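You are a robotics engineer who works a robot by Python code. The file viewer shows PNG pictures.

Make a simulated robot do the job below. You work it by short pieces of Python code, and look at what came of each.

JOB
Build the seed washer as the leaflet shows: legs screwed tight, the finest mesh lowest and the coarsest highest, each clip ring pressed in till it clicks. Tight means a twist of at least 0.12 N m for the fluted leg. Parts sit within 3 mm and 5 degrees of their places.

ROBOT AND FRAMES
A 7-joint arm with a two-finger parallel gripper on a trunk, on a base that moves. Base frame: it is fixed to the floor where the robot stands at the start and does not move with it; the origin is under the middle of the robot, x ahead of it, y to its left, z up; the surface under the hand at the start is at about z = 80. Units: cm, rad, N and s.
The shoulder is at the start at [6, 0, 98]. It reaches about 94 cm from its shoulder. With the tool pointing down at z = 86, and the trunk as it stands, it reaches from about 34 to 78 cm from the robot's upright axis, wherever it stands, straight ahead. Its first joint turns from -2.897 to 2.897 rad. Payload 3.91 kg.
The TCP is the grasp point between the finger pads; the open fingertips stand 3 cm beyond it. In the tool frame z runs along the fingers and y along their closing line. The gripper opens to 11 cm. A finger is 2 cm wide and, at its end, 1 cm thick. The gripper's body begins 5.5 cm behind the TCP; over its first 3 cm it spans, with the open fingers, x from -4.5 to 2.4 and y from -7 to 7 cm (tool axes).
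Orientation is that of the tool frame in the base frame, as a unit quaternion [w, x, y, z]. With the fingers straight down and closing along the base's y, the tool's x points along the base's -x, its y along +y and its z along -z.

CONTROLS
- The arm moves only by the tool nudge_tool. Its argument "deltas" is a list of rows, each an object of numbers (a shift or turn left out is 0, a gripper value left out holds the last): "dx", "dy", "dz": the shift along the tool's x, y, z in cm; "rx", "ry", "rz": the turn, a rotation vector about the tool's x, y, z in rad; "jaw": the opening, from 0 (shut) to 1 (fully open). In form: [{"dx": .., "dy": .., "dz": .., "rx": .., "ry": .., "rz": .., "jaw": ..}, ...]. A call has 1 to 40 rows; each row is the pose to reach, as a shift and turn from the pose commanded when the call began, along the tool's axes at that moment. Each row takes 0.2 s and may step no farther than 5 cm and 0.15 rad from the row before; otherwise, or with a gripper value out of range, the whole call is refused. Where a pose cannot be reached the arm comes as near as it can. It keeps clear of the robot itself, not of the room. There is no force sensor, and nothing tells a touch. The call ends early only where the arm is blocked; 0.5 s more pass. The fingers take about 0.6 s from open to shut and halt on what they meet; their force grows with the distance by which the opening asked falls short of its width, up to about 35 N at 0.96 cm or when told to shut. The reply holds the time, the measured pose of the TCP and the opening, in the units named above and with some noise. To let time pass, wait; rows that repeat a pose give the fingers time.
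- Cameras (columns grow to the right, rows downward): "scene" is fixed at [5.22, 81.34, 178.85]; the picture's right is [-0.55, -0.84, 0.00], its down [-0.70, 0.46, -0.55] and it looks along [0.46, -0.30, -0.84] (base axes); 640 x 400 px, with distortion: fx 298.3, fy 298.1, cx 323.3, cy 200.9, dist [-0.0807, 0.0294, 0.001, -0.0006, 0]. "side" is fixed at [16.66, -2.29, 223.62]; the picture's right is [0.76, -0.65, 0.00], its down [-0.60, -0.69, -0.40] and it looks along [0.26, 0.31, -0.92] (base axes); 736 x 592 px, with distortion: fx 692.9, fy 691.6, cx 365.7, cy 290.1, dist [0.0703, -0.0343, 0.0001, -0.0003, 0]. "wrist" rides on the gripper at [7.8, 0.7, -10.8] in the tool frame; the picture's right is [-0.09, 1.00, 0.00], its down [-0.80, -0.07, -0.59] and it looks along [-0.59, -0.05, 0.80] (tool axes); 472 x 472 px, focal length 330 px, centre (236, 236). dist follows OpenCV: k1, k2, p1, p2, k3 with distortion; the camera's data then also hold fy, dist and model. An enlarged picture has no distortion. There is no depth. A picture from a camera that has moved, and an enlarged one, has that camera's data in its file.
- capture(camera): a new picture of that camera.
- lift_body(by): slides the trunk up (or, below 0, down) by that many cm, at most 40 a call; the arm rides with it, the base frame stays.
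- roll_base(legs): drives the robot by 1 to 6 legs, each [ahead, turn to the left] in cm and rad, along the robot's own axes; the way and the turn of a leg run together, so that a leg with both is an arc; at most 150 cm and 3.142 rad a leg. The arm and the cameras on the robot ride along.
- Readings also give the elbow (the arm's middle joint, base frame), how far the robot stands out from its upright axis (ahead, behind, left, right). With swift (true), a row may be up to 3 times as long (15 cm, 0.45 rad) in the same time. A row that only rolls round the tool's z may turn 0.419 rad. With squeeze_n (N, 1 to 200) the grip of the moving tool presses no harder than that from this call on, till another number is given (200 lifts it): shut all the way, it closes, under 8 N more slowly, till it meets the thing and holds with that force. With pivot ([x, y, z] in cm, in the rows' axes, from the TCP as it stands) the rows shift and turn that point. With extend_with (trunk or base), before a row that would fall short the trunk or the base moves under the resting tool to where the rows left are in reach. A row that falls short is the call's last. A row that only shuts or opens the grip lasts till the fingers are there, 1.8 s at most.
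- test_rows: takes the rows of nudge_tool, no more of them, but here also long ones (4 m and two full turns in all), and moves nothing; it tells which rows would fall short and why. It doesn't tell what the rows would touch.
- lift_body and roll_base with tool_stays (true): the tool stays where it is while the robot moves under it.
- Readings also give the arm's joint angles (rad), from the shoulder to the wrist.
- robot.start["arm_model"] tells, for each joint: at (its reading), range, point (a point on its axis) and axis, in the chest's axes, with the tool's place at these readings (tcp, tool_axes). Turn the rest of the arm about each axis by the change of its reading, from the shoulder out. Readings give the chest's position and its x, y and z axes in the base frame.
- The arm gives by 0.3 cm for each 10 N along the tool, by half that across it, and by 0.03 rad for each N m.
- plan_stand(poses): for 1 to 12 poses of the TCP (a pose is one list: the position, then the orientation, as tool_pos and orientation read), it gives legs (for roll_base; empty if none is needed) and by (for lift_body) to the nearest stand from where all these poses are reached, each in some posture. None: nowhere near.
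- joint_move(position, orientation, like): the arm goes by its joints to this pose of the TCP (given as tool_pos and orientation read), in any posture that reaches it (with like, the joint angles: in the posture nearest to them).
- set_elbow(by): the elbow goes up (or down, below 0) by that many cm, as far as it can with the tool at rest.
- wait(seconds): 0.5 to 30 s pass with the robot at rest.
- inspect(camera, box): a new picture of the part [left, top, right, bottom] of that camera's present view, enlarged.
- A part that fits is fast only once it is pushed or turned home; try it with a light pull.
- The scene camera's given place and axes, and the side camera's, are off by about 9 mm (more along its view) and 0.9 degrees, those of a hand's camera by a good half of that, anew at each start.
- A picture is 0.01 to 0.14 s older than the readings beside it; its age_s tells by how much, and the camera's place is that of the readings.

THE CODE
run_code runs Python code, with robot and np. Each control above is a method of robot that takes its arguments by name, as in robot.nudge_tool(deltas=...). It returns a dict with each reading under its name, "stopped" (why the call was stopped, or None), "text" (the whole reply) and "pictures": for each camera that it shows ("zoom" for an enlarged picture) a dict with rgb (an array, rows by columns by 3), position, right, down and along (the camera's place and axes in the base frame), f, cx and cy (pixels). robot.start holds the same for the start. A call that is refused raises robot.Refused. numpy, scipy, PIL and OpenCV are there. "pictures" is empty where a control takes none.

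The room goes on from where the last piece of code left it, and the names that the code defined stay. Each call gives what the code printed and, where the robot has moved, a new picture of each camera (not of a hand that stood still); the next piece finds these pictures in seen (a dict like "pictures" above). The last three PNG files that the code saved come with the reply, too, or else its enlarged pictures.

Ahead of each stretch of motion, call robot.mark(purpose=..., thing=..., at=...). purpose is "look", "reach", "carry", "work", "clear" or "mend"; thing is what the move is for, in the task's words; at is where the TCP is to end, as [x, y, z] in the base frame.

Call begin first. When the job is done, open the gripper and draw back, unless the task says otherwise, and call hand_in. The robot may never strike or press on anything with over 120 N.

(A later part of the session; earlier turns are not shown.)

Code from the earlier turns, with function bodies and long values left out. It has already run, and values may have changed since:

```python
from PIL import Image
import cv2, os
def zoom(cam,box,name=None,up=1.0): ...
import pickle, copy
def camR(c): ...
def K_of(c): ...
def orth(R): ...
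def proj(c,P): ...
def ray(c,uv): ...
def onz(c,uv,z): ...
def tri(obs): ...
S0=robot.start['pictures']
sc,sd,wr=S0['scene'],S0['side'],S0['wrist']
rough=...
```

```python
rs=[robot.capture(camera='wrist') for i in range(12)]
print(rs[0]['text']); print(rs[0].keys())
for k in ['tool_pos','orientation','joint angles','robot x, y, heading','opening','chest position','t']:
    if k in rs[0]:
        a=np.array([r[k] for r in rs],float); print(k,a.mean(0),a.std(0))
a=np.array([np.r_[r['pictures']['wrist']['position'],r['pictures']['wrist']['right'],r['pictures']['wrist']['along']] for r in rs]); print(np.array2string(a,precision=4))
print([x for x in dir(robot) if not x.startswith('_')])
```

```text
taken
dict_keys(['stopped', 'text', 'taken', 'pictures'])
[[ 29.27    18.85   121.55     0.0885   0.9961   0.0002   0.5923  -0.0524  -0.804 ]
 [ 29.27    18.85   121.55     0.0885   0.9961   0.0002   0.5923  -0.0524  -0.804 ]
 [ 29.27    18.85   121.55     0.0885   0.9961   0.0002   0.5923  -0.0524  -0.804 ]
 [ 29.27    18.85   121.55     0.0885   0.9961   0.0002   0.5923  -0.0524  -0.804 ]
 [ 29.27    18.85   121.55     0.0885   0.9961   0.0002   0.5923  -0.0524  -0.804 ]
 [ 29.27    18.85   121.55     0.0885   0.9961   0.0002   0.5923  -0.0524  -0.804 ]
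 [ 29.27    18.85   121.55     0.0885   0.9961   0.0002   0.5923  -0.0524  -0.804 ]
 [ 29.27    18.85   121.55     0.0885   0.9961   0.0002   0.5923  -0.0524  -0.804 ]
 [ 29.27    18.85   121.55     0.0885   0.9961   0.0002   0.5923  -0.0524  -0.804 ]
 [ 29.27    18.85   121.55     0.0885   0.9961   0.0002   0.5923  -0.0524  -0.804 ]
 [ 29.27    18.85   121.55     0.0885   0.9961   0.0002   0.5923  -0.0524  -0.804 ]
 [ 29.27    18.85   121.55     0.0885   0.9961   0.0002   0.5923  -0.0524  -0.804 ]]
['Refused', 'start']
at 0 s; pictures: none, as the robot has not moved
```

```python
def zc(cam,P,half):
    "zoom centred on world point P with half width in px"
    c=S0[cam]; u,v=proj(c,P)[0]; H,W=c['rgb'].shape[:2]
    hv=half*H/W
    box=[u-half,v-hv,u+half,v+hv]
    box=[max(0,box[0]),max(0,box[1]),min(W,box[2]),min(H,box[3])]
    return zoom(cam,np.round(box))
REF={}
boxes={('side','base'):[380,222,502,320],('side','Ra'):[480,262,602,360],('side','Rb'):[545,290,667,388],('side','Rc'):[435,325,557,423],('side','Rd'):[490,372,612,470],
('side','La'):[150,172,272,270],('side','Lb'):[205,198,327,296],('side','Lc'):[112,230,234,328],('side','Ld'):[175,262,297,360],('side','grip'):[315,350,437,448],
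('scene','base'):[268,141,374,207],('scene','Ra'):[315,95,421,161],('scene','Rb'):[315,122,421,188],('scene','La'):[240,224,346,290],('scene','Lb'):[262,255,368,321],('scene','Lc'):[218,262,324,328],('scene','Ld'):[245,300,351,366],('scene','grip'):[395,115,501,181],
('wrist','all'):[0,0,472,472],('wrist','dish'):[170,180,300,310],('wrist','clips'):[80,210,220,350],('wrist','base'):[290,210,430,350]}
for k,b in boxes.items():
    REF[k]=zoom(k[0],b); print(k,REF[k]['rgb'].shape,REF[k]['f'],REF[k]['cx'],REF[k]['cy'])
pickle.dump((REF,S0),open('ref.pkl','wb'))
def show(z,name,up=1.6,pts=None,curves=None,gamma=1.0,crop=None,grid=0):
    im=z['rgb']
    if gamma!=1: im=(255*(im/255.)**gamma).astype(np.uint8)
    x0=y0=0
    if crop is not None:
        x0,y0,x1,y1=[int(a) for a in crop]; x0=max(x0,0); y0=max(y0,0); im=im[y0:y1,x0:x1]
    im=cv2.resize(im,None,fx=up,fy=up,interpolation=cv2.INTER_CUBIC).copy()
    T=lambda p:(np.array(p,float)-[x0,y0]+0.5)*up-0.5
    if grid:
        for g in range(0,2000,grid):
            a=int(round(T([g,g])[0])); b=int(round(T([g,g])[1]))
            if 0<=a<im.shape[1]: cv2.line(im,(a,0),(a,10),(255,255,0),1); cv2.putText(im,str(g),(a+2,20),0,0.4,(255,255,0),1)
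            if 0<=b<im.shape[0]: cv2.line(im,(0,b),(10,b),(255,255,0),1); cv2.putText(im,str(g),(12,b+4),0,0.4,(255,255,0),1)
    cols=[(255,0,0),(0,255,0),(0,200,255),(255,255,0),(255,0,255)]
    for i,cv in enumerate(curves or []):
        for p in T(cv):
            if np.all(np.abs(p)<1e4): cv2.circle(im,tuple(np.round(p*16).astype(int)),12,cols[i%5],-1,cv2.LINE_AA,4)
    for p in (pts if pts is not None else []):
        q=T(p); cv2.drawMarker(im,tuple(np.round(q).astype(int)),(255,0,255),cv2.MARKER_CROSS,9,1)
    if name: Image.fromarray(im).save(name)
    return im
show(REF['wrist','dish'],'a.png',2); show(REF['wrist','base'],'b.png',2); show(REF['scene','grip'],'c.png',2)
```

```text
('side', 'base') (589, 736, 3) 4159.3 -83.1 409.1
('side', 'Ra') (589, 736, 3) 4162.7 -679.3 168.9
('side', 'Rb') (589, 736, 3) 4180.2 -1068.3 0.4
('side', 'Rc') (589, 736, 3) 4166.2 -412.1 -209.5
('side', 'Rd') (589, 736, 3) 4173.1 -739.3 -489.9
('side', 'La') (589, 736, 3) 4166.2 1292.6 709.1
('side', 'Lb') (589, 736, 3) 4162.7 964.8 553.3
('side', 'Lc') (589, 736, 3) 4169.7 1519.4 360.9
('side', 'Ld') (589, 736, 3) 4162.7 1143.8 168.9
('side', 'grip') (589, 736, 3) 4176.6 306.1 -361.3
('scene', 'base') (397, 640, 3) 1783.0 333.7 360.4
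('scene', 'Ra') (397, 640, 3) 1737.6 54.0 629.7
('scene', 'Rb') (397, 640, 3) 1760.1 51.9 473.0
('scene', 'La') (397, 640, 3) 1766.9 501.6 -137.3
('scene', 'Lb') (397, 640, 3) 1748.8 369.3 -318.0
('scene', 'Lc') (397, 640, 3) 1726.6 629.0 -355.2
('scene', 'Ld') (397, 640, 3) 1702.9 468.3 -570.7
('scene', 'grip') (397, 640, 3) 1709.4 -413.4 510.9
('wrist', 'all') (472, 472, 3) 329.9 236.0 236.0
('wrist', 'dish') (472, 472, 3) 1197.8 239.6 203.3
('wrist', 'clips') (472, 472, 3) 1112.2 525.9 87.7
('wrist', 'base') (472, 472, 3) 1112.2 -182.1 87.7
at 0 s; pictures: a.png, b.png, c.png
```

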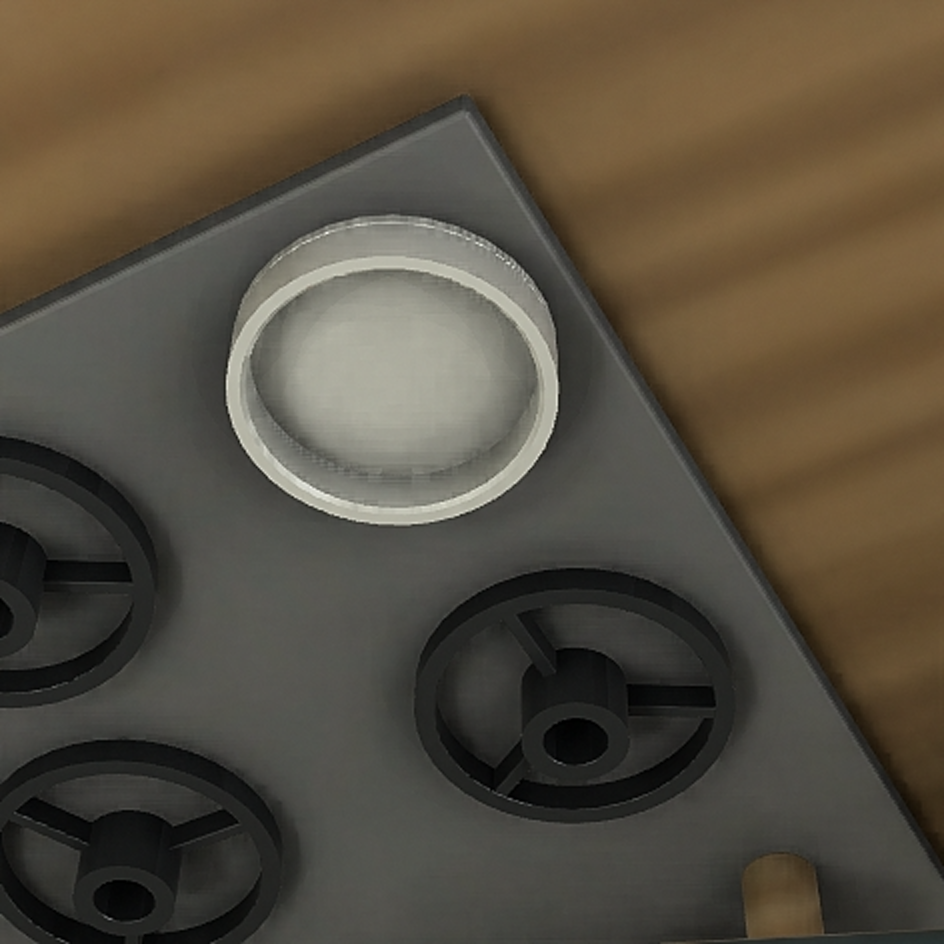

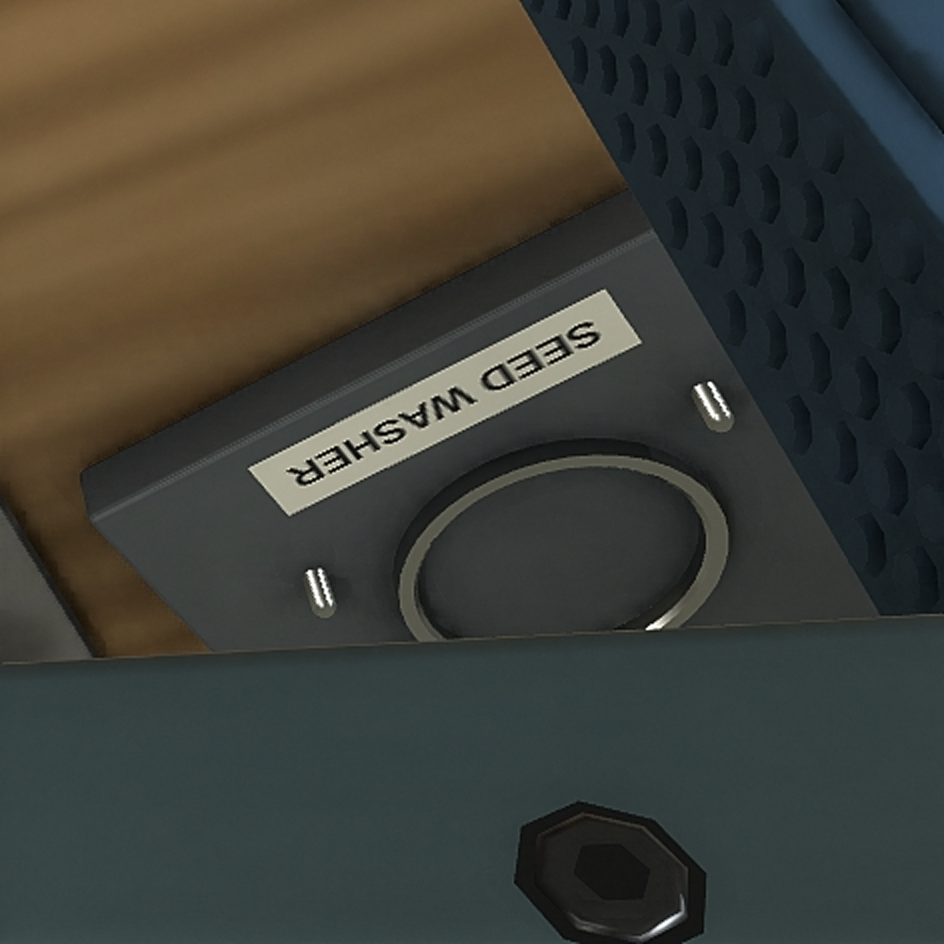

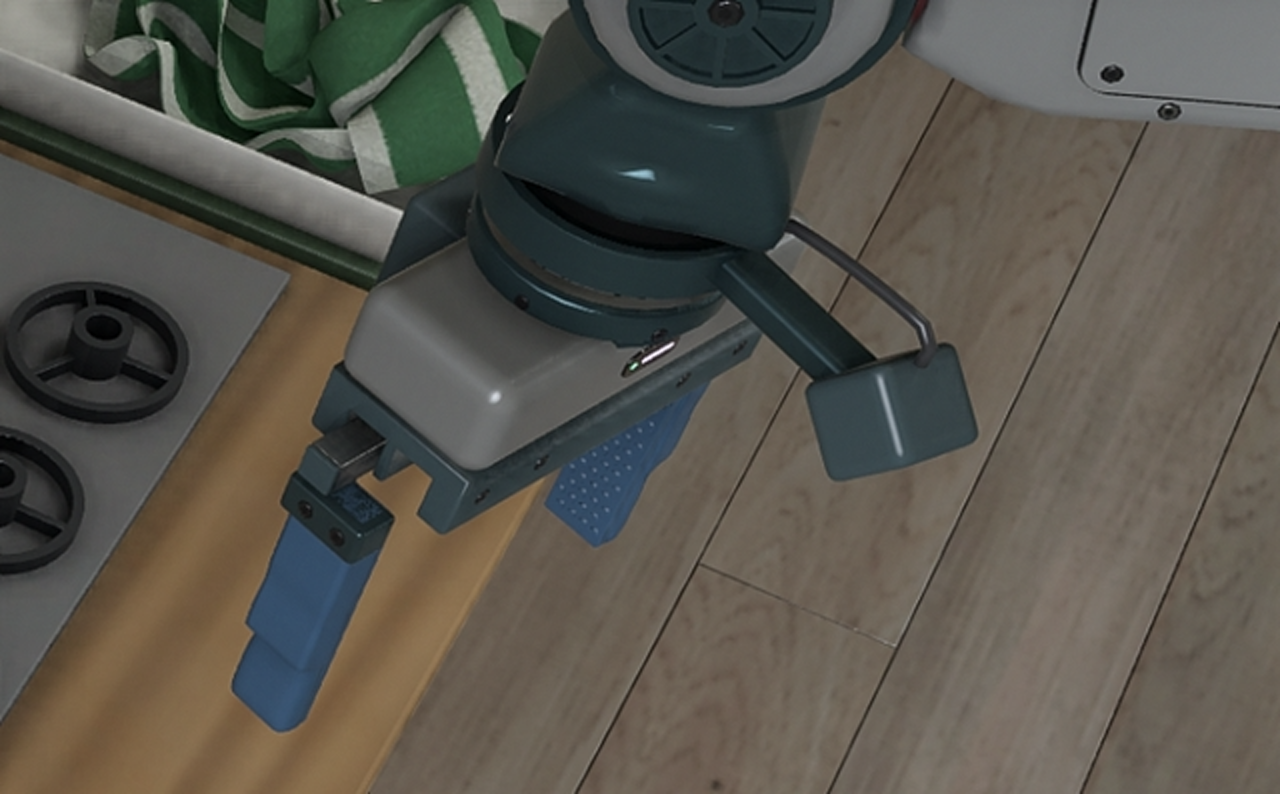

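```python
LIB=r'''
import numpy as np, cv2
from PIL import Image
from scipy.spatial.transform import Rotation as Rot
from scipy.ndimage import map_coordinates, gaussian_filter
def q2R(q): return Rot.from_quat([q[1],q[2],q[3],q[0]]).as_matrix()
def R2q(R):
    q=Rot.from_matrix(R).as_quat(); return [q[3],q[0],q[1],q[2]]
def rv(v): return cv2.Rodrigues(np.array(v,float))[0]
class Track(dict):
    def __init__(s,d): s.d=d; s.used=set()
    def __getitem__(s,k): s.used.add(k); return s.d[k]
def vec(P,n,k=3,o=0): return np.array([P[f'{n}.{i+o}'] for i in range(k)])
def addp(n,v,s=10.):
    if np.ndim(v)==0: PAR[n]=float(v); PRI[n]=(float(v),s)
    else:
        s=np.broadcast_to(s,len(v))
        for i,a in enumerate(v): PAR[f'{n}.{i}']=float(a); PRI[f'{n}.{i}']=(float(a),float(s[i]))
def toolpose(P,pid):
    p,R=POSE[pid]
    return p+vec(P,pid), rv(vec(P,pid,3,3))@R
def campose(P,v):
    k=v['cam']
    if k=='wrist':
        p,R=toolpose(P,v['pid']); Rc=HE_R@rv(vec(P,'he',3,3))
        return p+R@(HE_p+vec(P,'he')), R@Rc
    p,Rc=NOM[k]
    return p+vec(P,k), Rc@rv(vec(P,k,3,3))
def prj(v,X,P=None):
    p,R=campose(PAR if P is None else P,v); q=(np.atleast_2d(X)-p)@R
    return q[:,:2]/q[:,2:]*v['f']+[v['cx'],v['cy']]
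def rays(v,uv,P=None):
    p,R=campose(PAR if P is None else P,v); uv=np.atleast_2d(np.array(uv,float))
    d=np.c_[(uv-[v['cx'],v['cy']])/v['f'],np.ones(len(uv))]@R.T
    return p,d/np.linalg.norm(d,axis=1,keepdims=True)
def back(v,uv,z):
    p,d=rays(v,uv); return p+d*((z-p[2])/d[:,2])[:,None]
def triv(ob):
    A=np.zeros((3,3));b=np.zeros(3)
    for v,uv in ob:
        p,d=rays(v,uv); M=np.eye(3)-np.outer(d[0],d[0]); A+=M; b+=M@p
    X=np.linalg.solve(A,b)
    return X,np.array([np.linalg.norm(np.cross(X-rays(v,uv)[0],rays(v,uv)[1][0])) for v,uv in ob])
def circ3(s,th):
    c,r=np.array(s[0],float),s[1]; R=s[2] if len(s)>2 else np.eye(3)
    return c+r*np.c_[np.cos(th),np.sin(th),0*th]@R.T
def resid(o,P):
    v=o['v']; t=o['t']
    if t=='pt': return (prj(v,o['fn'](P),P)[0]-o['uv'])/o['s']
    if t=='cur':
        return ((prj(v,o['fn'](P),P)-o['uv'])*o['n']).sum(1)/o['s']
    if t=='eq': return np.atleast_1d(o['fn'](P))/o['s']
def solve(obs=None,free=None,it=8,verbose=False,cov=False):
    obs=list((OBS if obs is None else obs).values())
    used=[]
    for o in obs:
        T=Track(PAR); resid(o,T); used.append([k for k in T.used if (free is None or free(k)) and PRI[k][1]>0])
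    names=sorted(set(sum(used,[]))); ix={k:i for i,k in enumerate(names)}; n=len(names)
    for _ in range(it):
        H=np.zeros((n,n)); g=np.zeros(n)
        for k in names:
            mu,s=PRI[k]; H[ix[k],ix[k]]+=1/s**2; g[ix[k]]+=(PAR[k]-mu)/s**2
        for o,u in zip(obs,used):
            if not u: continue
            r=resid(o,PAR); J=np.zeros((len(r),len(u)))
            for j,k in enumerate(u):
                a=PAR[k]; PAR[k]=a+1e-5; J[:,j]=(resid(o,PAR)-r)/1e-5; PAR[k]=a
            w=o.get('w',1.)*(1/(1+(r/1.5)**2) if o['t']=='cur' else 1/np.maximum(1,np.abs(r)/2))
            I=[ix[k] for k in u]; H[np.ix_(I,I)]+=J.T@(J*w[:,None]); g[I]+=J.T@(w*r)
        d=np.linalg.solve(H,-g)
        for k in names: PAR[k]+=d[ix[k]]
        if np.abs(d).max()<2e-4: break
    C=np.linalg.inv(H)
    for k in names: SD[k]=np.sqrt(C[ix[k],ix[k]])
def report(th=0,pre=''):
    for k,o in OBS.items():
        if not str(k).startswith(pre): continue
        r=resid(o,PAR)*o['s']
        m=np.sqrt(np.mean(r**2)) if o['t']!='cur' else np.median(np.abs(r))*1.48
        if m>=th: print(k,o['t'],len(r),round(float(m),2))
def pv(*ns):
    for n in ns:
        ks=[k for k in PAR if k==n or k.startswith(n+'.')]
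        print(n,np.array([PAR[k] for k in ks]).round(4),'+-',np.array([SD.get(k,0) for k in ks]).round(4))
def gray(v,ch=None):
    key=('g',ch)
    if key not in v:
        im=v['rgb'].astype(np.float32)
        im=255*(im/255)**0.7
        v[key]=[gaussian_filter(im[...,i],0.8) for i in range(3)]
    return v[key]
def edges(v,fn,w=4,pol=0,minc=1.5,closed=False):
    "fn(P)->Nx3 points of a curve (and Nx3 a little along it); pol +1: brighter on the normal's side"
    X,X2=fn(PAR); a=prj(v,X); t=prj(v,X2)-a; t/=np.linalg.norm(t,axis=1,keepdims=True)+1e-12
    n=np.c_[t[:,1],-t[:,0]]
    s=np.arange(-w-1,w+1.01,0.25); G=gray(v); H,W=G[0].shape
    pr=0
    for off in (-1,0,1):
        q=a[:,None,:]+n[:,None,:]*s[None,:,None]+off*t[:,None,:]-0.5
        pr=pr+np.stack([map_coordinates(g,[q[...,1],q[...,0]],order=1,mode='nearest') for g in G],-1)/3
    d=(pr[:,4:]-pr[:,:-4]); ss=s[2:-2]
    m=np.linalg.norm(d,axis=2)/np.sqrt(3)
    if pol: m=m*(np.sign(d.sum(2))==pol)
    i=np.argmax(m*(1-0.3*(ss/w)**2),1); N=np.arange(len(a))
    ok=(i>0)&(i<len(ss)-1)&(m[N,i]>minc)&(a[:,0]>w+2)&(a[:,0]<W-w-2)&(a[:,1]>w+2)&(a[:,1]<H-w-2)
    off=np.zeros(len(a))
    for j in N[ok]:
        lo,hi=max(0,i[j]-4),min(len(ss),i[j]+5); ww=np.clip(m[j,lo:hi]-0.6*m[j,i[j]],0,None); off[j]=(ww*ss[lo:hi]).sum()/ww.sum()
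    if 'mask' in v:
        ii=np.clip(a.astype(int),0,[W-1,H-1]); ok&=v['mask'][ii[:,1],ii[:,0]]>0
    return a+n*off[:,None],n,ok
def facing(v,spec):
    s=spec(PAR); p,_=campose(PAR,v); R=s[2] if len(s)>2 else np.eye(3); d=(p-np.array(s[0]))@R
    return np.arctan2(d[1],d[0])
def addcirc(key,v,spec,arc=None,w=4,pol=0,N=72,s=0.7,minc=1.5,store=True):
    "arc: list of (from,to) in degrees, 0 = the side facing the camera; pol +1: brighter outside"
    f0=facing(v,spec); th=np.linspace(-180,180,N,endpoint=False)
    if arc is not None:
        if np.ndim(arc)==1: arc=[arc]
        k=np.zeros(N,bool)
        for a,b in arc: k|=((th-a)%360)<=(b-a)
        th=th[k]
    th=np.radians(th)+f0
    sp=spec(PAR); c=prj(v,np.array(sp[0],float))[0]; a=prj(v,circ3(sp,np.array([0.,0.01]))); t=a[1]-a[0]
    sg=np.sign(np.dot([t[1],-t[0]],a[0]-c))
    uv,n,ok=edges(v,lambda P:(circ3(spec(P),th),circ3(spec(P),th+0.01*sg)),w,pol,minc)
    th2=th[ok]
    o=dict(t='cur',v=v,uv=uv[ok],n=n[ok],s=s,w=min(1,12/max(1,ok.sum())),fn=lambda P:circ3(spec(P),th2),redo=lambda w2=None:addcirc(key,v,spec,arc,w2 or w,pol,N,s,minc))
    if ok.sum()>=3: OBS[key]=o
    else: OBS.pop(key,None)
    return o
def addline(key,v,spec,w=4,pol=0,N=20,s=0.7,minc=1.5):
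    "spec(P)->(A,B)"
    tt=np.linspace(0,1,N)
    def f(P,tt):
        A,B=spec(P); return np.array(A)+tt[:,None]*(np.array(B)-np.array(A))
    uv,n,ok=edges(v,lambda P:(f(P,tt),f(P,tt+0.01)),w,pol,minc); t2=tt[ok]
    o=dict(t='cur',v=v,uv=uv[ok],n=n[ok],s=s,w=min(1,5/max(1,ok.sum())),fn=lambda P:f(P,t2),redo=lambda w2=None:addline(key,v,spec,w2 or w,pol,N,s,minc))
    if ok.sum()>=3: OBS[key]=o
    else: OBS.pop(key,None)
    return o
def addcyl(key,v,spec,w=4,pol=0,N=16,s=0.7,minc=1.5,sides=(1,-1)):
    "silhouette of a cylinder; spec(P)->(A,B,r); pol +1: brighter outside"
    for sg in sides:
        def ln(P,sg=sg):
            A,B,r=spec(P); A=np.array(A,float);B=np.array(B,float); p,_=campose(P,v); ax=(B-A)/np.linalg.norm(B-A)
            d=p-A; d=d-ax*(d@ax); D=np.linalg.norm(d); d=d/D; e=np.cross(ax,d); c=r/D
            o=r*(c*d+sg*np.sqrt(1-c*c)*e); return A+o,B+o
        A,B=ln(PAR); a=prj(v,np.array([A,B])); t=a[1]-a[0]; cc=prj(v,np.array(spec(PAR)[0],float))[0]
        so=np.sign(np.dot([t[1],-t[0]],a[0]-cc))
        addline(key+('L' if sg>0 else 'R'),v,ln,w,pol*so,N,s,minc)
def addpt(key,v,fn,uv,s=1.0): OBS[key]=dict(t='pt',v=v,fn=fn,uv=np.array(uv,float),s=s)
def redo(w=None,pre=''):
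    for k,o in list(OBS.items()):
        if 'redo' in o and str(k).startswith(pre): o['redo'](w)
def show(z,name,up=1.6,pts=None,curves=None,gamma=1.0,crop=None,grid=0,obs=False,gain=1.0):
    im=z['rgb']
    if gamma!=1 or gain!=1: im=np.clip(255*(gain*im/255.)**gamma,0,255).astype(np.uint8)
    x0=y0=0
    if crop is not None:
        x0,y0,x1,y1=[int(a) for a in crop]; x0=max(x0,0); y0=max(y0,0); im=im[y0:y1,x0:x1]
    im=cv2.resize(im,None,fx=up,fy=up,interpolation=cv2.INTER_CUBIC).copy()
    T=lambda p:(np.array(p,float)-[x0,y0])*up-0.5
    if grid:
        for g in range(0,2000,grid):
            a=int(round(T([g,g])[0])); b=int(round(T([g,g])[1]))
            if 0<=a<im.shape[1]: cv2.line(im,(a,0),(a,10),(255,255,0),1); cv2.putText(im,str(g),(a+2,20),0,0.4,(255,255,0),1)
            if 0<=b<im.shape[0]: cv2.line(im,(0,b),(10,b),(255,255,0),1); cv2.putText(im,str(g),(12,b+4),0,0.4,(255,255,0),1)
    cols=[(255,0,0),(0,255,0),(0,200,255),(255,255,0),(255,0,255)]
    def dots(c,col,r=14):
        for p in T(c):
            if np.all(np.abs(p)<1e4): cv2.circle(im,tuple(int(a) for a in np.round(p*16)),r,col,-1,cv2.LINE_AA,4)
    for i,cv in enumerate(curves or []):
        cv=np.atleast_2d(cv); dots(prj(z,cv) if cv.shape[1]==3 else cv,cols[i%5])
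    if obs:
        for o in OBS.values():
            if o['v'] is z: dots(np.atleast_2d(o['uv']),(0,255,0),18); dots(prj(z,o['fn'](PAR)),(255,0,0),12)
    for p in (pts if pts is not None else []):
        q=T(prj(z,p)[0] if len(p)==3 else p); cv2.drawMarker(im,tuple(int(a) for a in np.round(q)),(255,0,255),cv2.MARKER_CROSS,9,1)
    if name: Image.fromarray(im).save(name)
    return im
TH=np.linspace(0,2*np.pi,60,endpoint=False)
def C(x,y,z,r): return circ3(((x,y,z),r),TH)
def tile(ims,name,cols=2):
    h=max(i.shape[0] for i in ims); w=max(i.shape[1] for i in ims); rows=-(-len(ims)//cols)
    o=np.zeros((rows*h,cols*w,3),np.uint8)
    for k,i in enumerate(ims): o[k//cols*h:k//cols*h+i.shape[0],k%cols*w:k%cols*w+i.shape[1]]=i
    Image.fromarray(o).save(name)
'''
open('lib.py','w').write(LIB)
PAR={};PRI={};OBS={};SD={};POSE={}
exec(LIB)
NOM={k:(S0[k]['position'].copy(),orth(camR(S0[k])).T) for k in ['side','scene']}
for k in NOM: addp(k,np.zeros(6),[.9,.9,.9,.016,.016,.016])
R0=np.diag([-1.,1,-1])
Rm=q2R(robot.start['orientation']); 
print(Rm.T@(wr['position']-robot.start['tool_pos']), '\n',Rm.T@camR(wr).T,'\n',R0.T@camR(wr).T, R0.T@(wr['position']-robot.start['tool_pos']))
print(robot.start['orientation'],robot.start['tool_pos'],robot.start['joint angles'])
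```

```text
[  7.84    0.776 -10.834] 
 [[-0.09  -0.8   -0.594]
 [ 0.996 -0.073 -0.054]
 [-0.    -0.596  0.803]] 
 [[-0.088 -0.801 -0.592]
 [ 0.996 -0.071 -0.052]
 [-0.    -0.595  0.804]] [  7.82   0.76 -10.85]
[-0.001, -0.001, 1.0, 0.0] [37.09, 18.09, 110.7] [-0.543, -0.072, -0.014, 1.892, -0.002, 1.321, 0.531]
at 0 s; pictures: none, as the robot has not moved
```

```python
HE_p=np.array([7.82,0.73,-10.83]); HE_R=orth(R0.T@camR(wr).T)
addp('he',np.zeros(6),[.4,.4,.4,.009,.009,.009])
POSE['p0']=(np.array([37.03,18.10,110.71]),R0.copy()); addp('p0',np.zeros(6),[.05,.05,.05,.001,.001,.001])
def mk(z,cam,pid=None):
    return dict(rgb=z['rgb'],f=float(z['f']),cx=float(z['cx']),cy=float(z['cy']),cam=cam,pid=pid)
V={k:mk(z,k[0],'p0') for k,z in REF.items()}
def view(cam,box,pid=None): return mk(zoom(cam,box),cam,pid)
sB=view('side',[385,225,495,320]); cB=view('scene',[285,140,360,200]); wB=V['wrist','base']
sL=view('side',[110,170,335,365]); sR=view('side',[430,260,655,475]); cR=view('scene',[315,95,425,190]); cL=view('scene',[220,220,370,370]); cR2=view('scene',[330,95,395,160]); sR2=view('side',[560,290,660,405]); wD=V['wrist','dish']
def pt(name,lst,s=1.0):
    ob=[(v,(np.array(uv)+.5)/up) for v,uv,up in lst]
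    X,e=triv(ob)
    if name+'.0' not in PAR: addp(name,X,20)
    for i,(v,uv) in enumerate(ob): addpt(f'{name}@{v["cam"]}{v["pid"] if v["cam"]=="wrist" else ""}',v,lambda P,n=name:vec(P,n),uv,s)
pt('lab1',[(sB,(346,623),1.6),(cB,(724,584),2),(wB,(642,342),2)],.6)
pt('lab2',[(sB,(739,724),1.6),(cB,(830,378),2),(wB,(290,516),2)],.6)
pt('lab3',[(sB,(719,804),1.6),(cB,(888,397),2),(wB,(247,467),2)],.6)
pt('lab4',[(sB,(324,702),1.6),(cB,(785,603),2),(wB,(606,289),2)],.6)
pt('stB',[(sB,(661,225),1.6),(cB,(460,350),2)])
pt('stL',[(sB,(352,503),1.6),(cB,(650,549),2),(wB,(720,423),2)])
pt('stR',[(sB,(791,618),1.6),(cB,(771,322),2),(wB,(325,609),2)])
pt('kblue',[(sL,(652,717),1.6),(cL,(875,293),2)])
pt('kred',[(sL,(463,588),1.6),(cL,(761,423),2)])
pt('kgreen',[(sL,(245,524),1.6),(cL,(682,596),2)])
pt('kyellow',[(sL,(573,420),1.6),(cL,(636,338),2)])
pt('lidt',[(sL,(694,230),1.6),(cL,(496,244),2)])
pt('mL1',[(sL,(708,899),1.6),(cL,(990,285),2)],1.5)
pt('mL2',[(sL,(91,600),1.6),(cL,(710,753),2)],1.5)
pt('mL3',[(sL,(475,41),1.6),(cL,(268,424),2)],1.5)
pt('mL4',[(sL,(1060,297),1.6),(cL,(584,38),2)],1.5)
pt('mR1',[(sR,(153,615),1.6),(cR,(794,735),2),(wD,(466,110),2)],1.5)
pt('mR2',[(sR,(815,921),1.6),(cR,(1046,350),2)],1.5)
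pt('mR4',[(sR,(415,37),1.6),(cR,(237,466),2)],1.5)
pt('pin1',[(sR2,(823,220),1.6),(cR2,(624,72),2)])
pt('pin2',[(sR2,(762,392),1.6),(cR2,(739,117),2)])
pt('pin3',[(sR2,(699,568),1.6),(cR2,(855,164),2)])
pt('hub1',[(sR,(367,393),1.6),(cR,(601,534),2),(wD,(575,741),2)])
pt('hub2',[(sR,(591,499),1.6),(cR,(705,403),2),(wD,(124,899),2)])
pt('hub3',[(sR,(482,645),1.6),(cR,(836,492),2)])
pt('hub4',[(sR,(673,736),1.6),(cR,(912,387),2)])
pt('ear1',[(sR,(566,119),1.6),(cR2,(338,492),2)])
pt('ear2',[(sR,(406,224),1.6),(cR2,(472,667),2)])
pt('ear3',[(sR,(601,309),1.6),(cR2,(607,502),2)])
def eq(key,fn,s): OBS[key]=dict(t='eq',v=None,fn=fn,s=s)
def samez(key,ns,s=0.02): eq(key,lambda P:np.array([P[n+'.2']-P[ns[0]+'.2'] for n in ns[1:]]),s)
samez('zmat',['mL1','mL2','mL3','mL4','mR1','mR2','mR4'],.08); samez('zlab',['lab1','lab2','lab3','lab4']); samez('zst',['stB','stL','stR']); samez('zpin',['pin1','pin2','pin3']); samez('zhub',['hub1','hub2','hub3','hub4']); samez('zear',['ear1','ear2','ear3'])
eq('zm',lambda P:P['mR1.2']-80.4,0.4)
solve(it=15); report(1.0)
pv('side','scene','he',*[k[:-2] for k in PAR if k.endswith('.2') and k[:-2] not in('side','scene','he','p0')])
show(V['wrist','all'],'a.png',2.5,grid=50)
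```

```text
side [-0.335  0.455 -0.112 -0.005 -0.005 -0.001] +- [0.646 0.647 0.702 0.005 0.005 0.006]
scene [-0.136  0.675  0.862  0.013  0.012  0.004] +- [0.588 0.576 0.593 0.004 0.005 0.006]
he [-0.116 -0.219  0.518 -0.    -0.003 -0.007] +- [0.362 0.361 0.295 0.006 0.006 0.006]
lab1 [64.511 38.534 82.163] +- [0.504 0.495 0.357]
lab2 [69.515 31.    82.166] +- [0.519 0.505 0.358]
lab3 [67.841 29.872 82.154] +- [0.511 0.498 0.357]
lab4 [62.841 37.42  82.17 ] +- [0.496 0.488 0.357]
stB [76.25  40.878 83.281] +- [0.548 0.535 0.362]
stL [66.189 40.251 83.279] +- [0.507 0.501 0.362]
stR [71.728 31.83  83.279] +- [0.523 0.511 0.362]
kblue [29.789 57.882 83.528] +- [0.474 0.486 0.421]
kred [26.962 68.556 83.596] +- [0.506 0.518 0.424]
kgreen [21.208 77.744 83.575] +- [0.538 0.556 0.436]
kyellow [35.782 72.265 83.554] +- [0.526 0.53  0.426]
lidt [46.124 76.723 83.62 ] +- [0.558 0.554 0.434]
mL1 [26.773 50.403 80.751] +- [0.462 0.475 0.347]
mL2 [13.735 80.687 80.766] +- [0.559 0.58  0.355]
mL3 [44.817 94.172 80.751] +- [0.639 0.642 0.356]
mL4 [57.941 63.82  80.753] +- [0.556 0.545 0.355]
mR1 [51.945 16.209 80.73 ] +- [0.471 0.452 0.341]
mR2 [ 65.185 -14.034  80.763] +- [0.594 0.562 0.354]
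mR4 [83.086 29.767 80.751] +- [0.607 0.565 0.355]
pin1 [91.578  1.799 90.823] +- [0.634 0.597 0.365]
pin2 [86.964 -0.223 90.824] +- [0.614 0.581 0.365]
pin3 [82.355 -2.221 90.823] +- [0.595 0.566 0.365]
hub1 [66.884 17.323 82.718] +- [0.521 0.495 0.357]
hub2 [71.235  6.481 82.717] +- [0.553 0.528 0.357]
hub3 [62.213  4.893 82.718] +- [0.522 0.501 0.357]
hub4 [65.862 -3.886 82.718] +- [0.554 0.528 0.358]
ear1 [83.602 20.777 84.979] +- [0.579 0.556 0.366]
ear2 [73.591 21.927 84.98 ] +- [0.532 0.517 0.366]
ear3 [77.608 12.648 84.98 ] +- [0.558 0.538 0.366]
at 0 s; pictures: a.png
```

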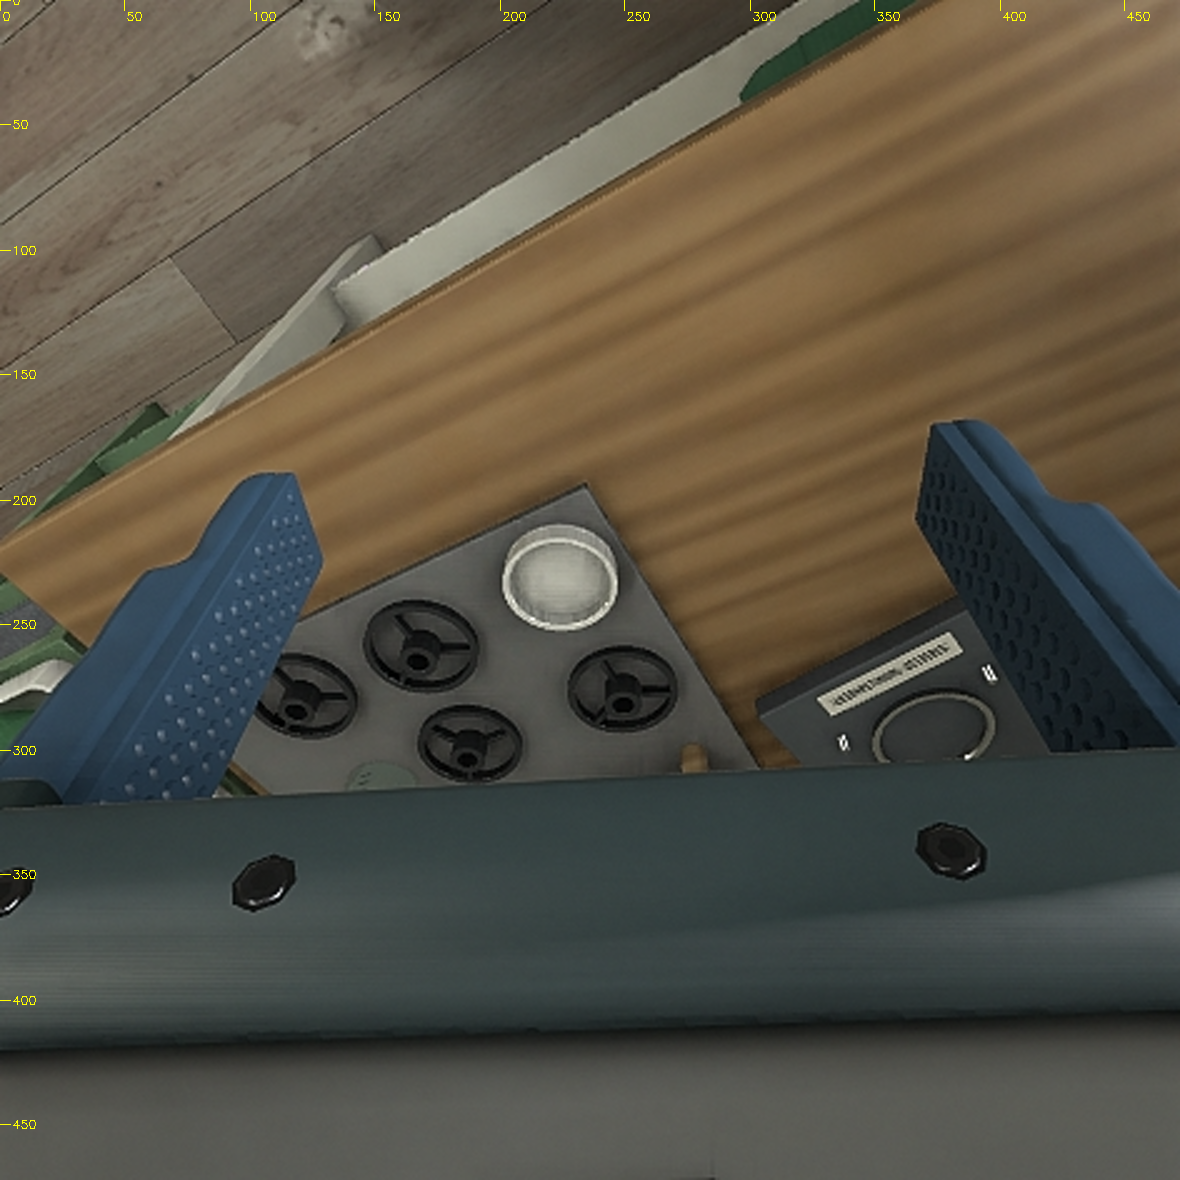

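```python
fL=view('wrist',[0,170,160,330],'p0'); fR=view('wrist',[312,150,472,310],'p0')
def T2W(pid,x,P=None):
    p,R=toolpose(PAR if P is None else P,pid); return p+np.array(x,float)@R.T
pts=[T2W('p0',[a,b,c]) for a in(-1,1) for b in(-5.5,5.5) for c in (3,0,-2)]
show(fL,'a.png',2.2,pts=pts,gamma=.7,grid=50); show(fR,'b.png',2.2,pts=pts,gamma=.7,grid=50)
tile([show(V['scene','grip'],None,2,pts=pts,gamma=.8,grid=50,crop=[80,150,400,397]),show(V['side','grip'],None,1.2,pts=pts,gamma=.8,grid=50)],'c.png')
```

```text
at 0 s; pictures: a.png, b.png, c.png
```

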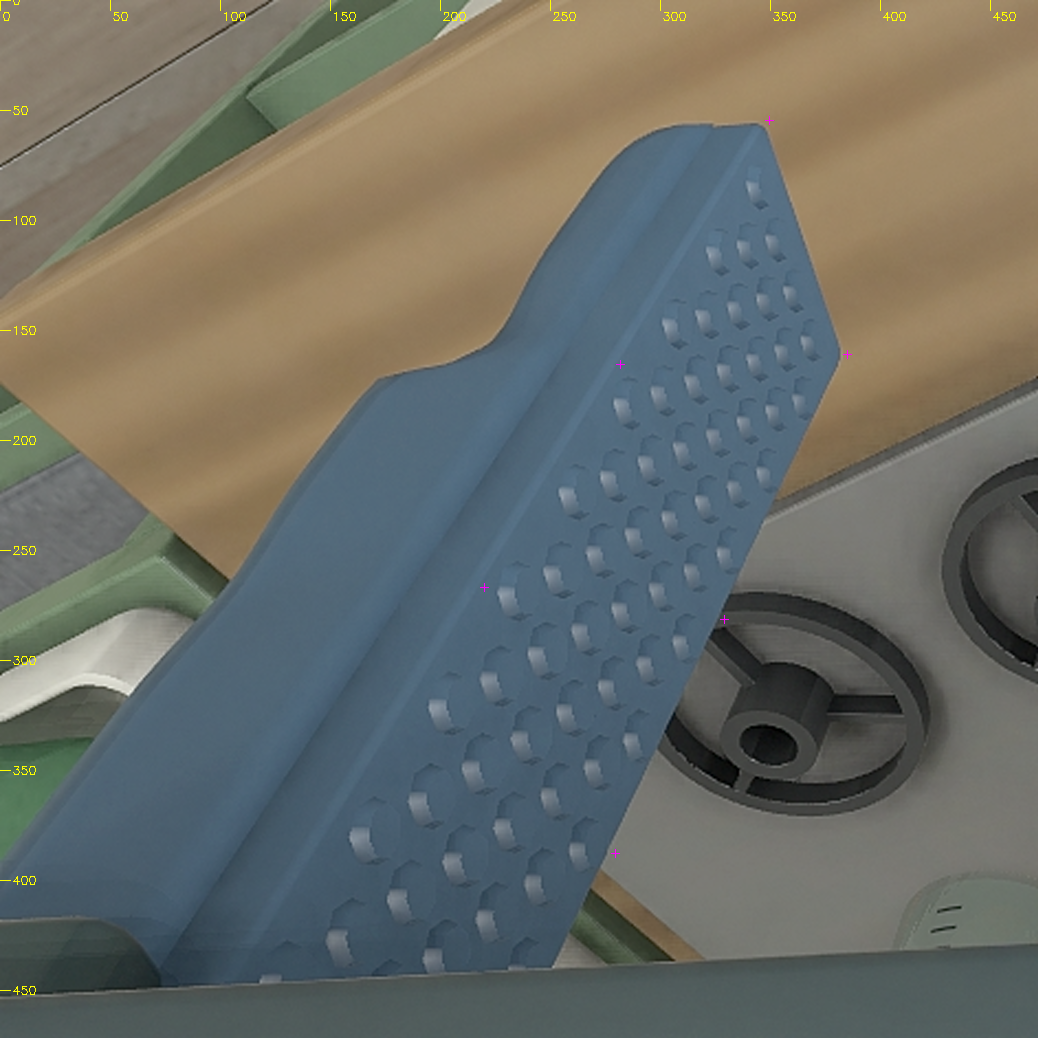

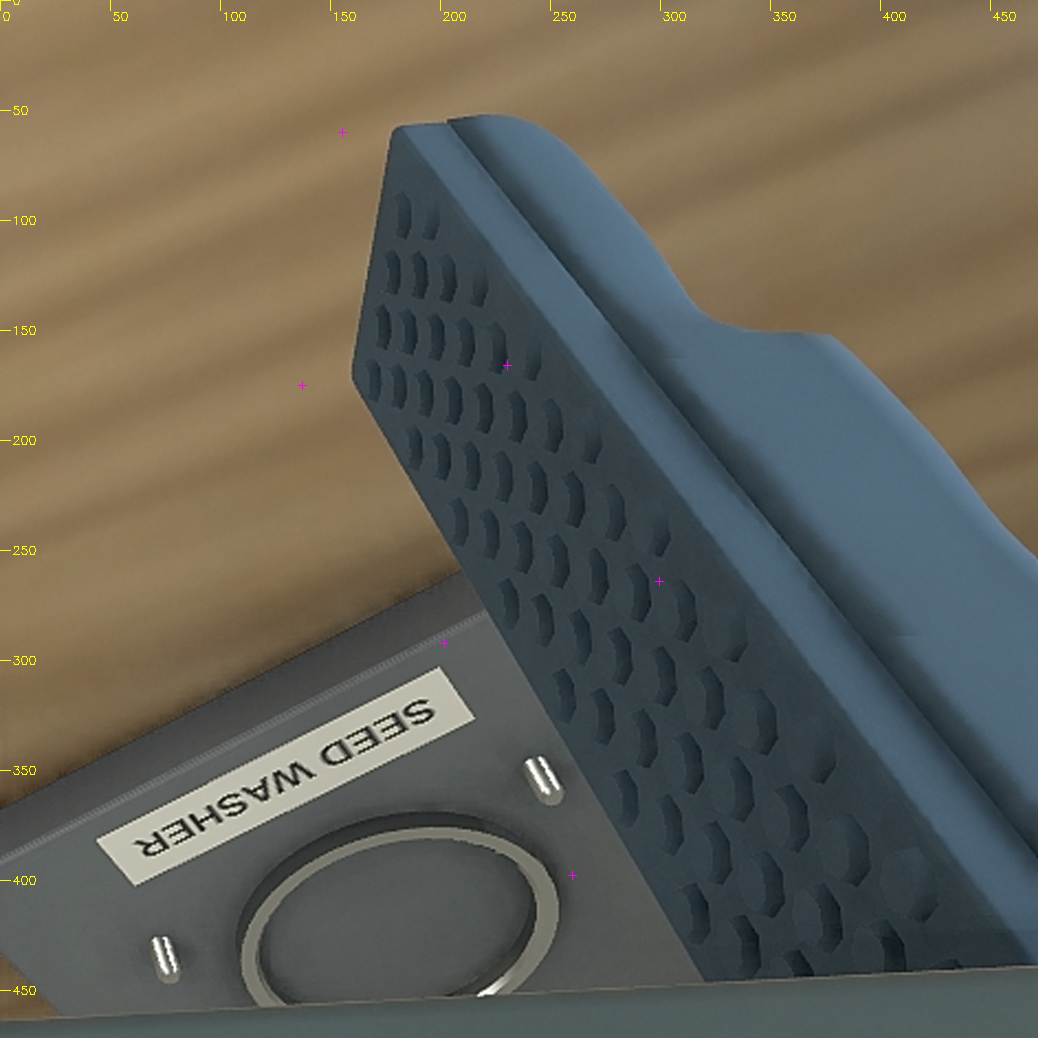

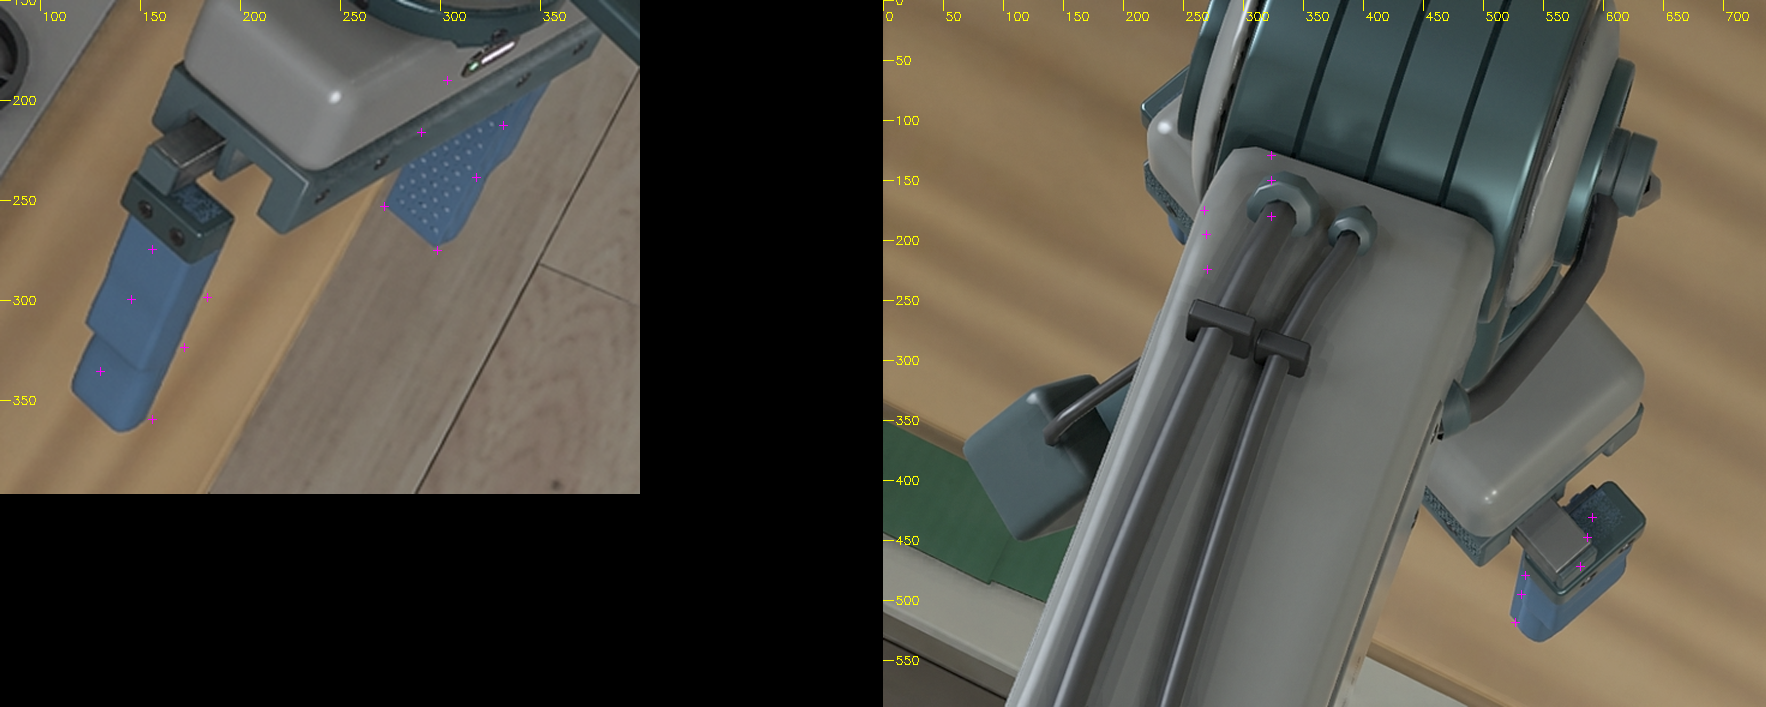

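```python
addp('fw',0.98,.04); addp('fz',2.99,.04); addp('fh',5.5,.03)
def fing(pid,sx,sy,z=None): return lambda P:T2W(pid,[sx*P['fw'],sy*P['fh'],P['fz'] if z is None else z],P)
addpt('fLn',fL,fing('p0',1,-1),np.array([766,123])/2.2,1.5); addpt('fLf',fL,fing('p0',-1,-1),np.array([842,356])/2.2,1.5)
addpt('fRn',fR,fing('p0',1,1),np.array([394,127])/2.2,1.5); addpt('fRf',fR,fing('p0',-1,1),np.array([351,377])/2.2,1.5)
addpt('fS1',V['scene','grip'],fing('p0',-1,-1),[272.5,253.5],1.); addpt('fS2',V['scene','grip'],fing('p0',1,-1),[298.5,274],1.)
solve(it=10)
for k,v,sy in [('fL',fL,-1),('fR',fR,1)]:
    addline(k+'far',v,lambda P,sy=sy:(fing('p0',-1,sy,2.7)(P),fing('p0',-1,sy,-1.8)(P)),w=5,s=1)
    addline(k+'tip',v,lambda P,sy=sy:(fing('p0',-.8,sy)(P),fing('p0',.8,sy)(P)),w=4,s=1)
solve(it=10); report(.6); pv('side','scene','he','fw','fz','fh','mR1','stL','pin3')
tile([show(fL,None,1.6,obs=True,gamma=.7),show(fR,None,1.6,obs=True,gamma=.7)],'a.png')
```

```text
stL@side pt 2 1.03
stL@wristp0 pt 2 1.09
mL1@scene pt 2 0.86
mR2@scene pt 2 0.86
hub1@side pt 2 0.68
side [-0.181  0.214 -0.546 -0.005 -0.004  0.001] +- [0.599 0.593 0.621 0.004 0.004 0.003]
scene [0.153 0.311 0.58  0.012 0.013 0.006] +- [0.384 0.419 0.45  0.003 0.004 0.002]
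he [-0.362 -0.316  0.881  0.001 -0.007 -0.005] +- [0.051 0.049 0.08  0.003 0.003 0.001]
fw [0.958] +- [0.01]
fz [2.982] +- [0.04]
fh [5.521] +- [0.028]
mR1 [52.088 15.934 80.447] +- [0.173 0.122 0.258]
stL [66.382 39.877 82.96 ] +- [0.225 0.167 0.244]
pin3 [82.43  -2.593 90.498] +- [0.319 0.203 0.253]
at 0 s; pictures: a.png
```

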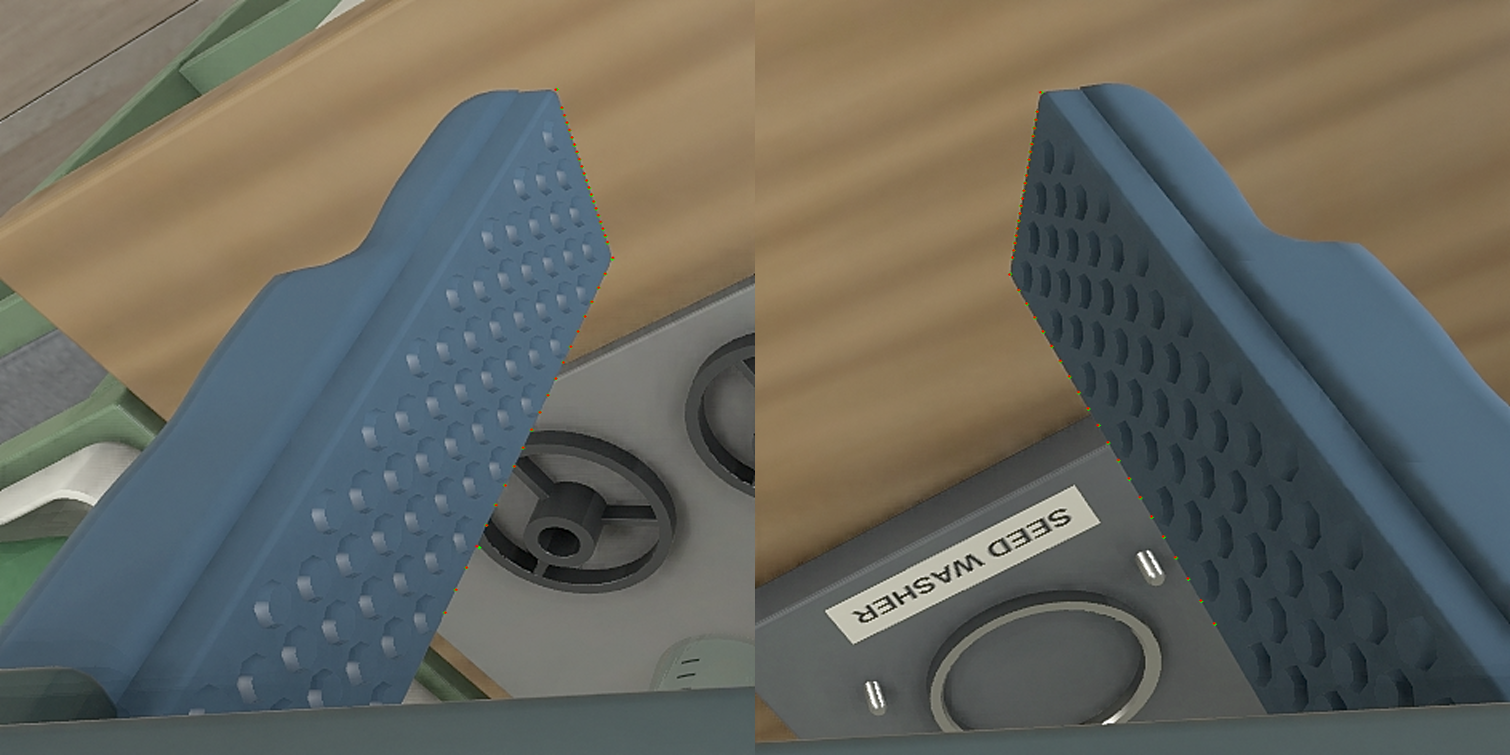

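```python
show(V['side','La'],'a.png',1.7,gamma=.6,grid=50); show(V['side','Lb'],'b.png',1.7,gamma=.6,grid=50); show(V['scene','La'],'c.png',2,gamma=.6,grid=50)
```

```text
at 0 s; pictures: a.png, b.png, c.png
```

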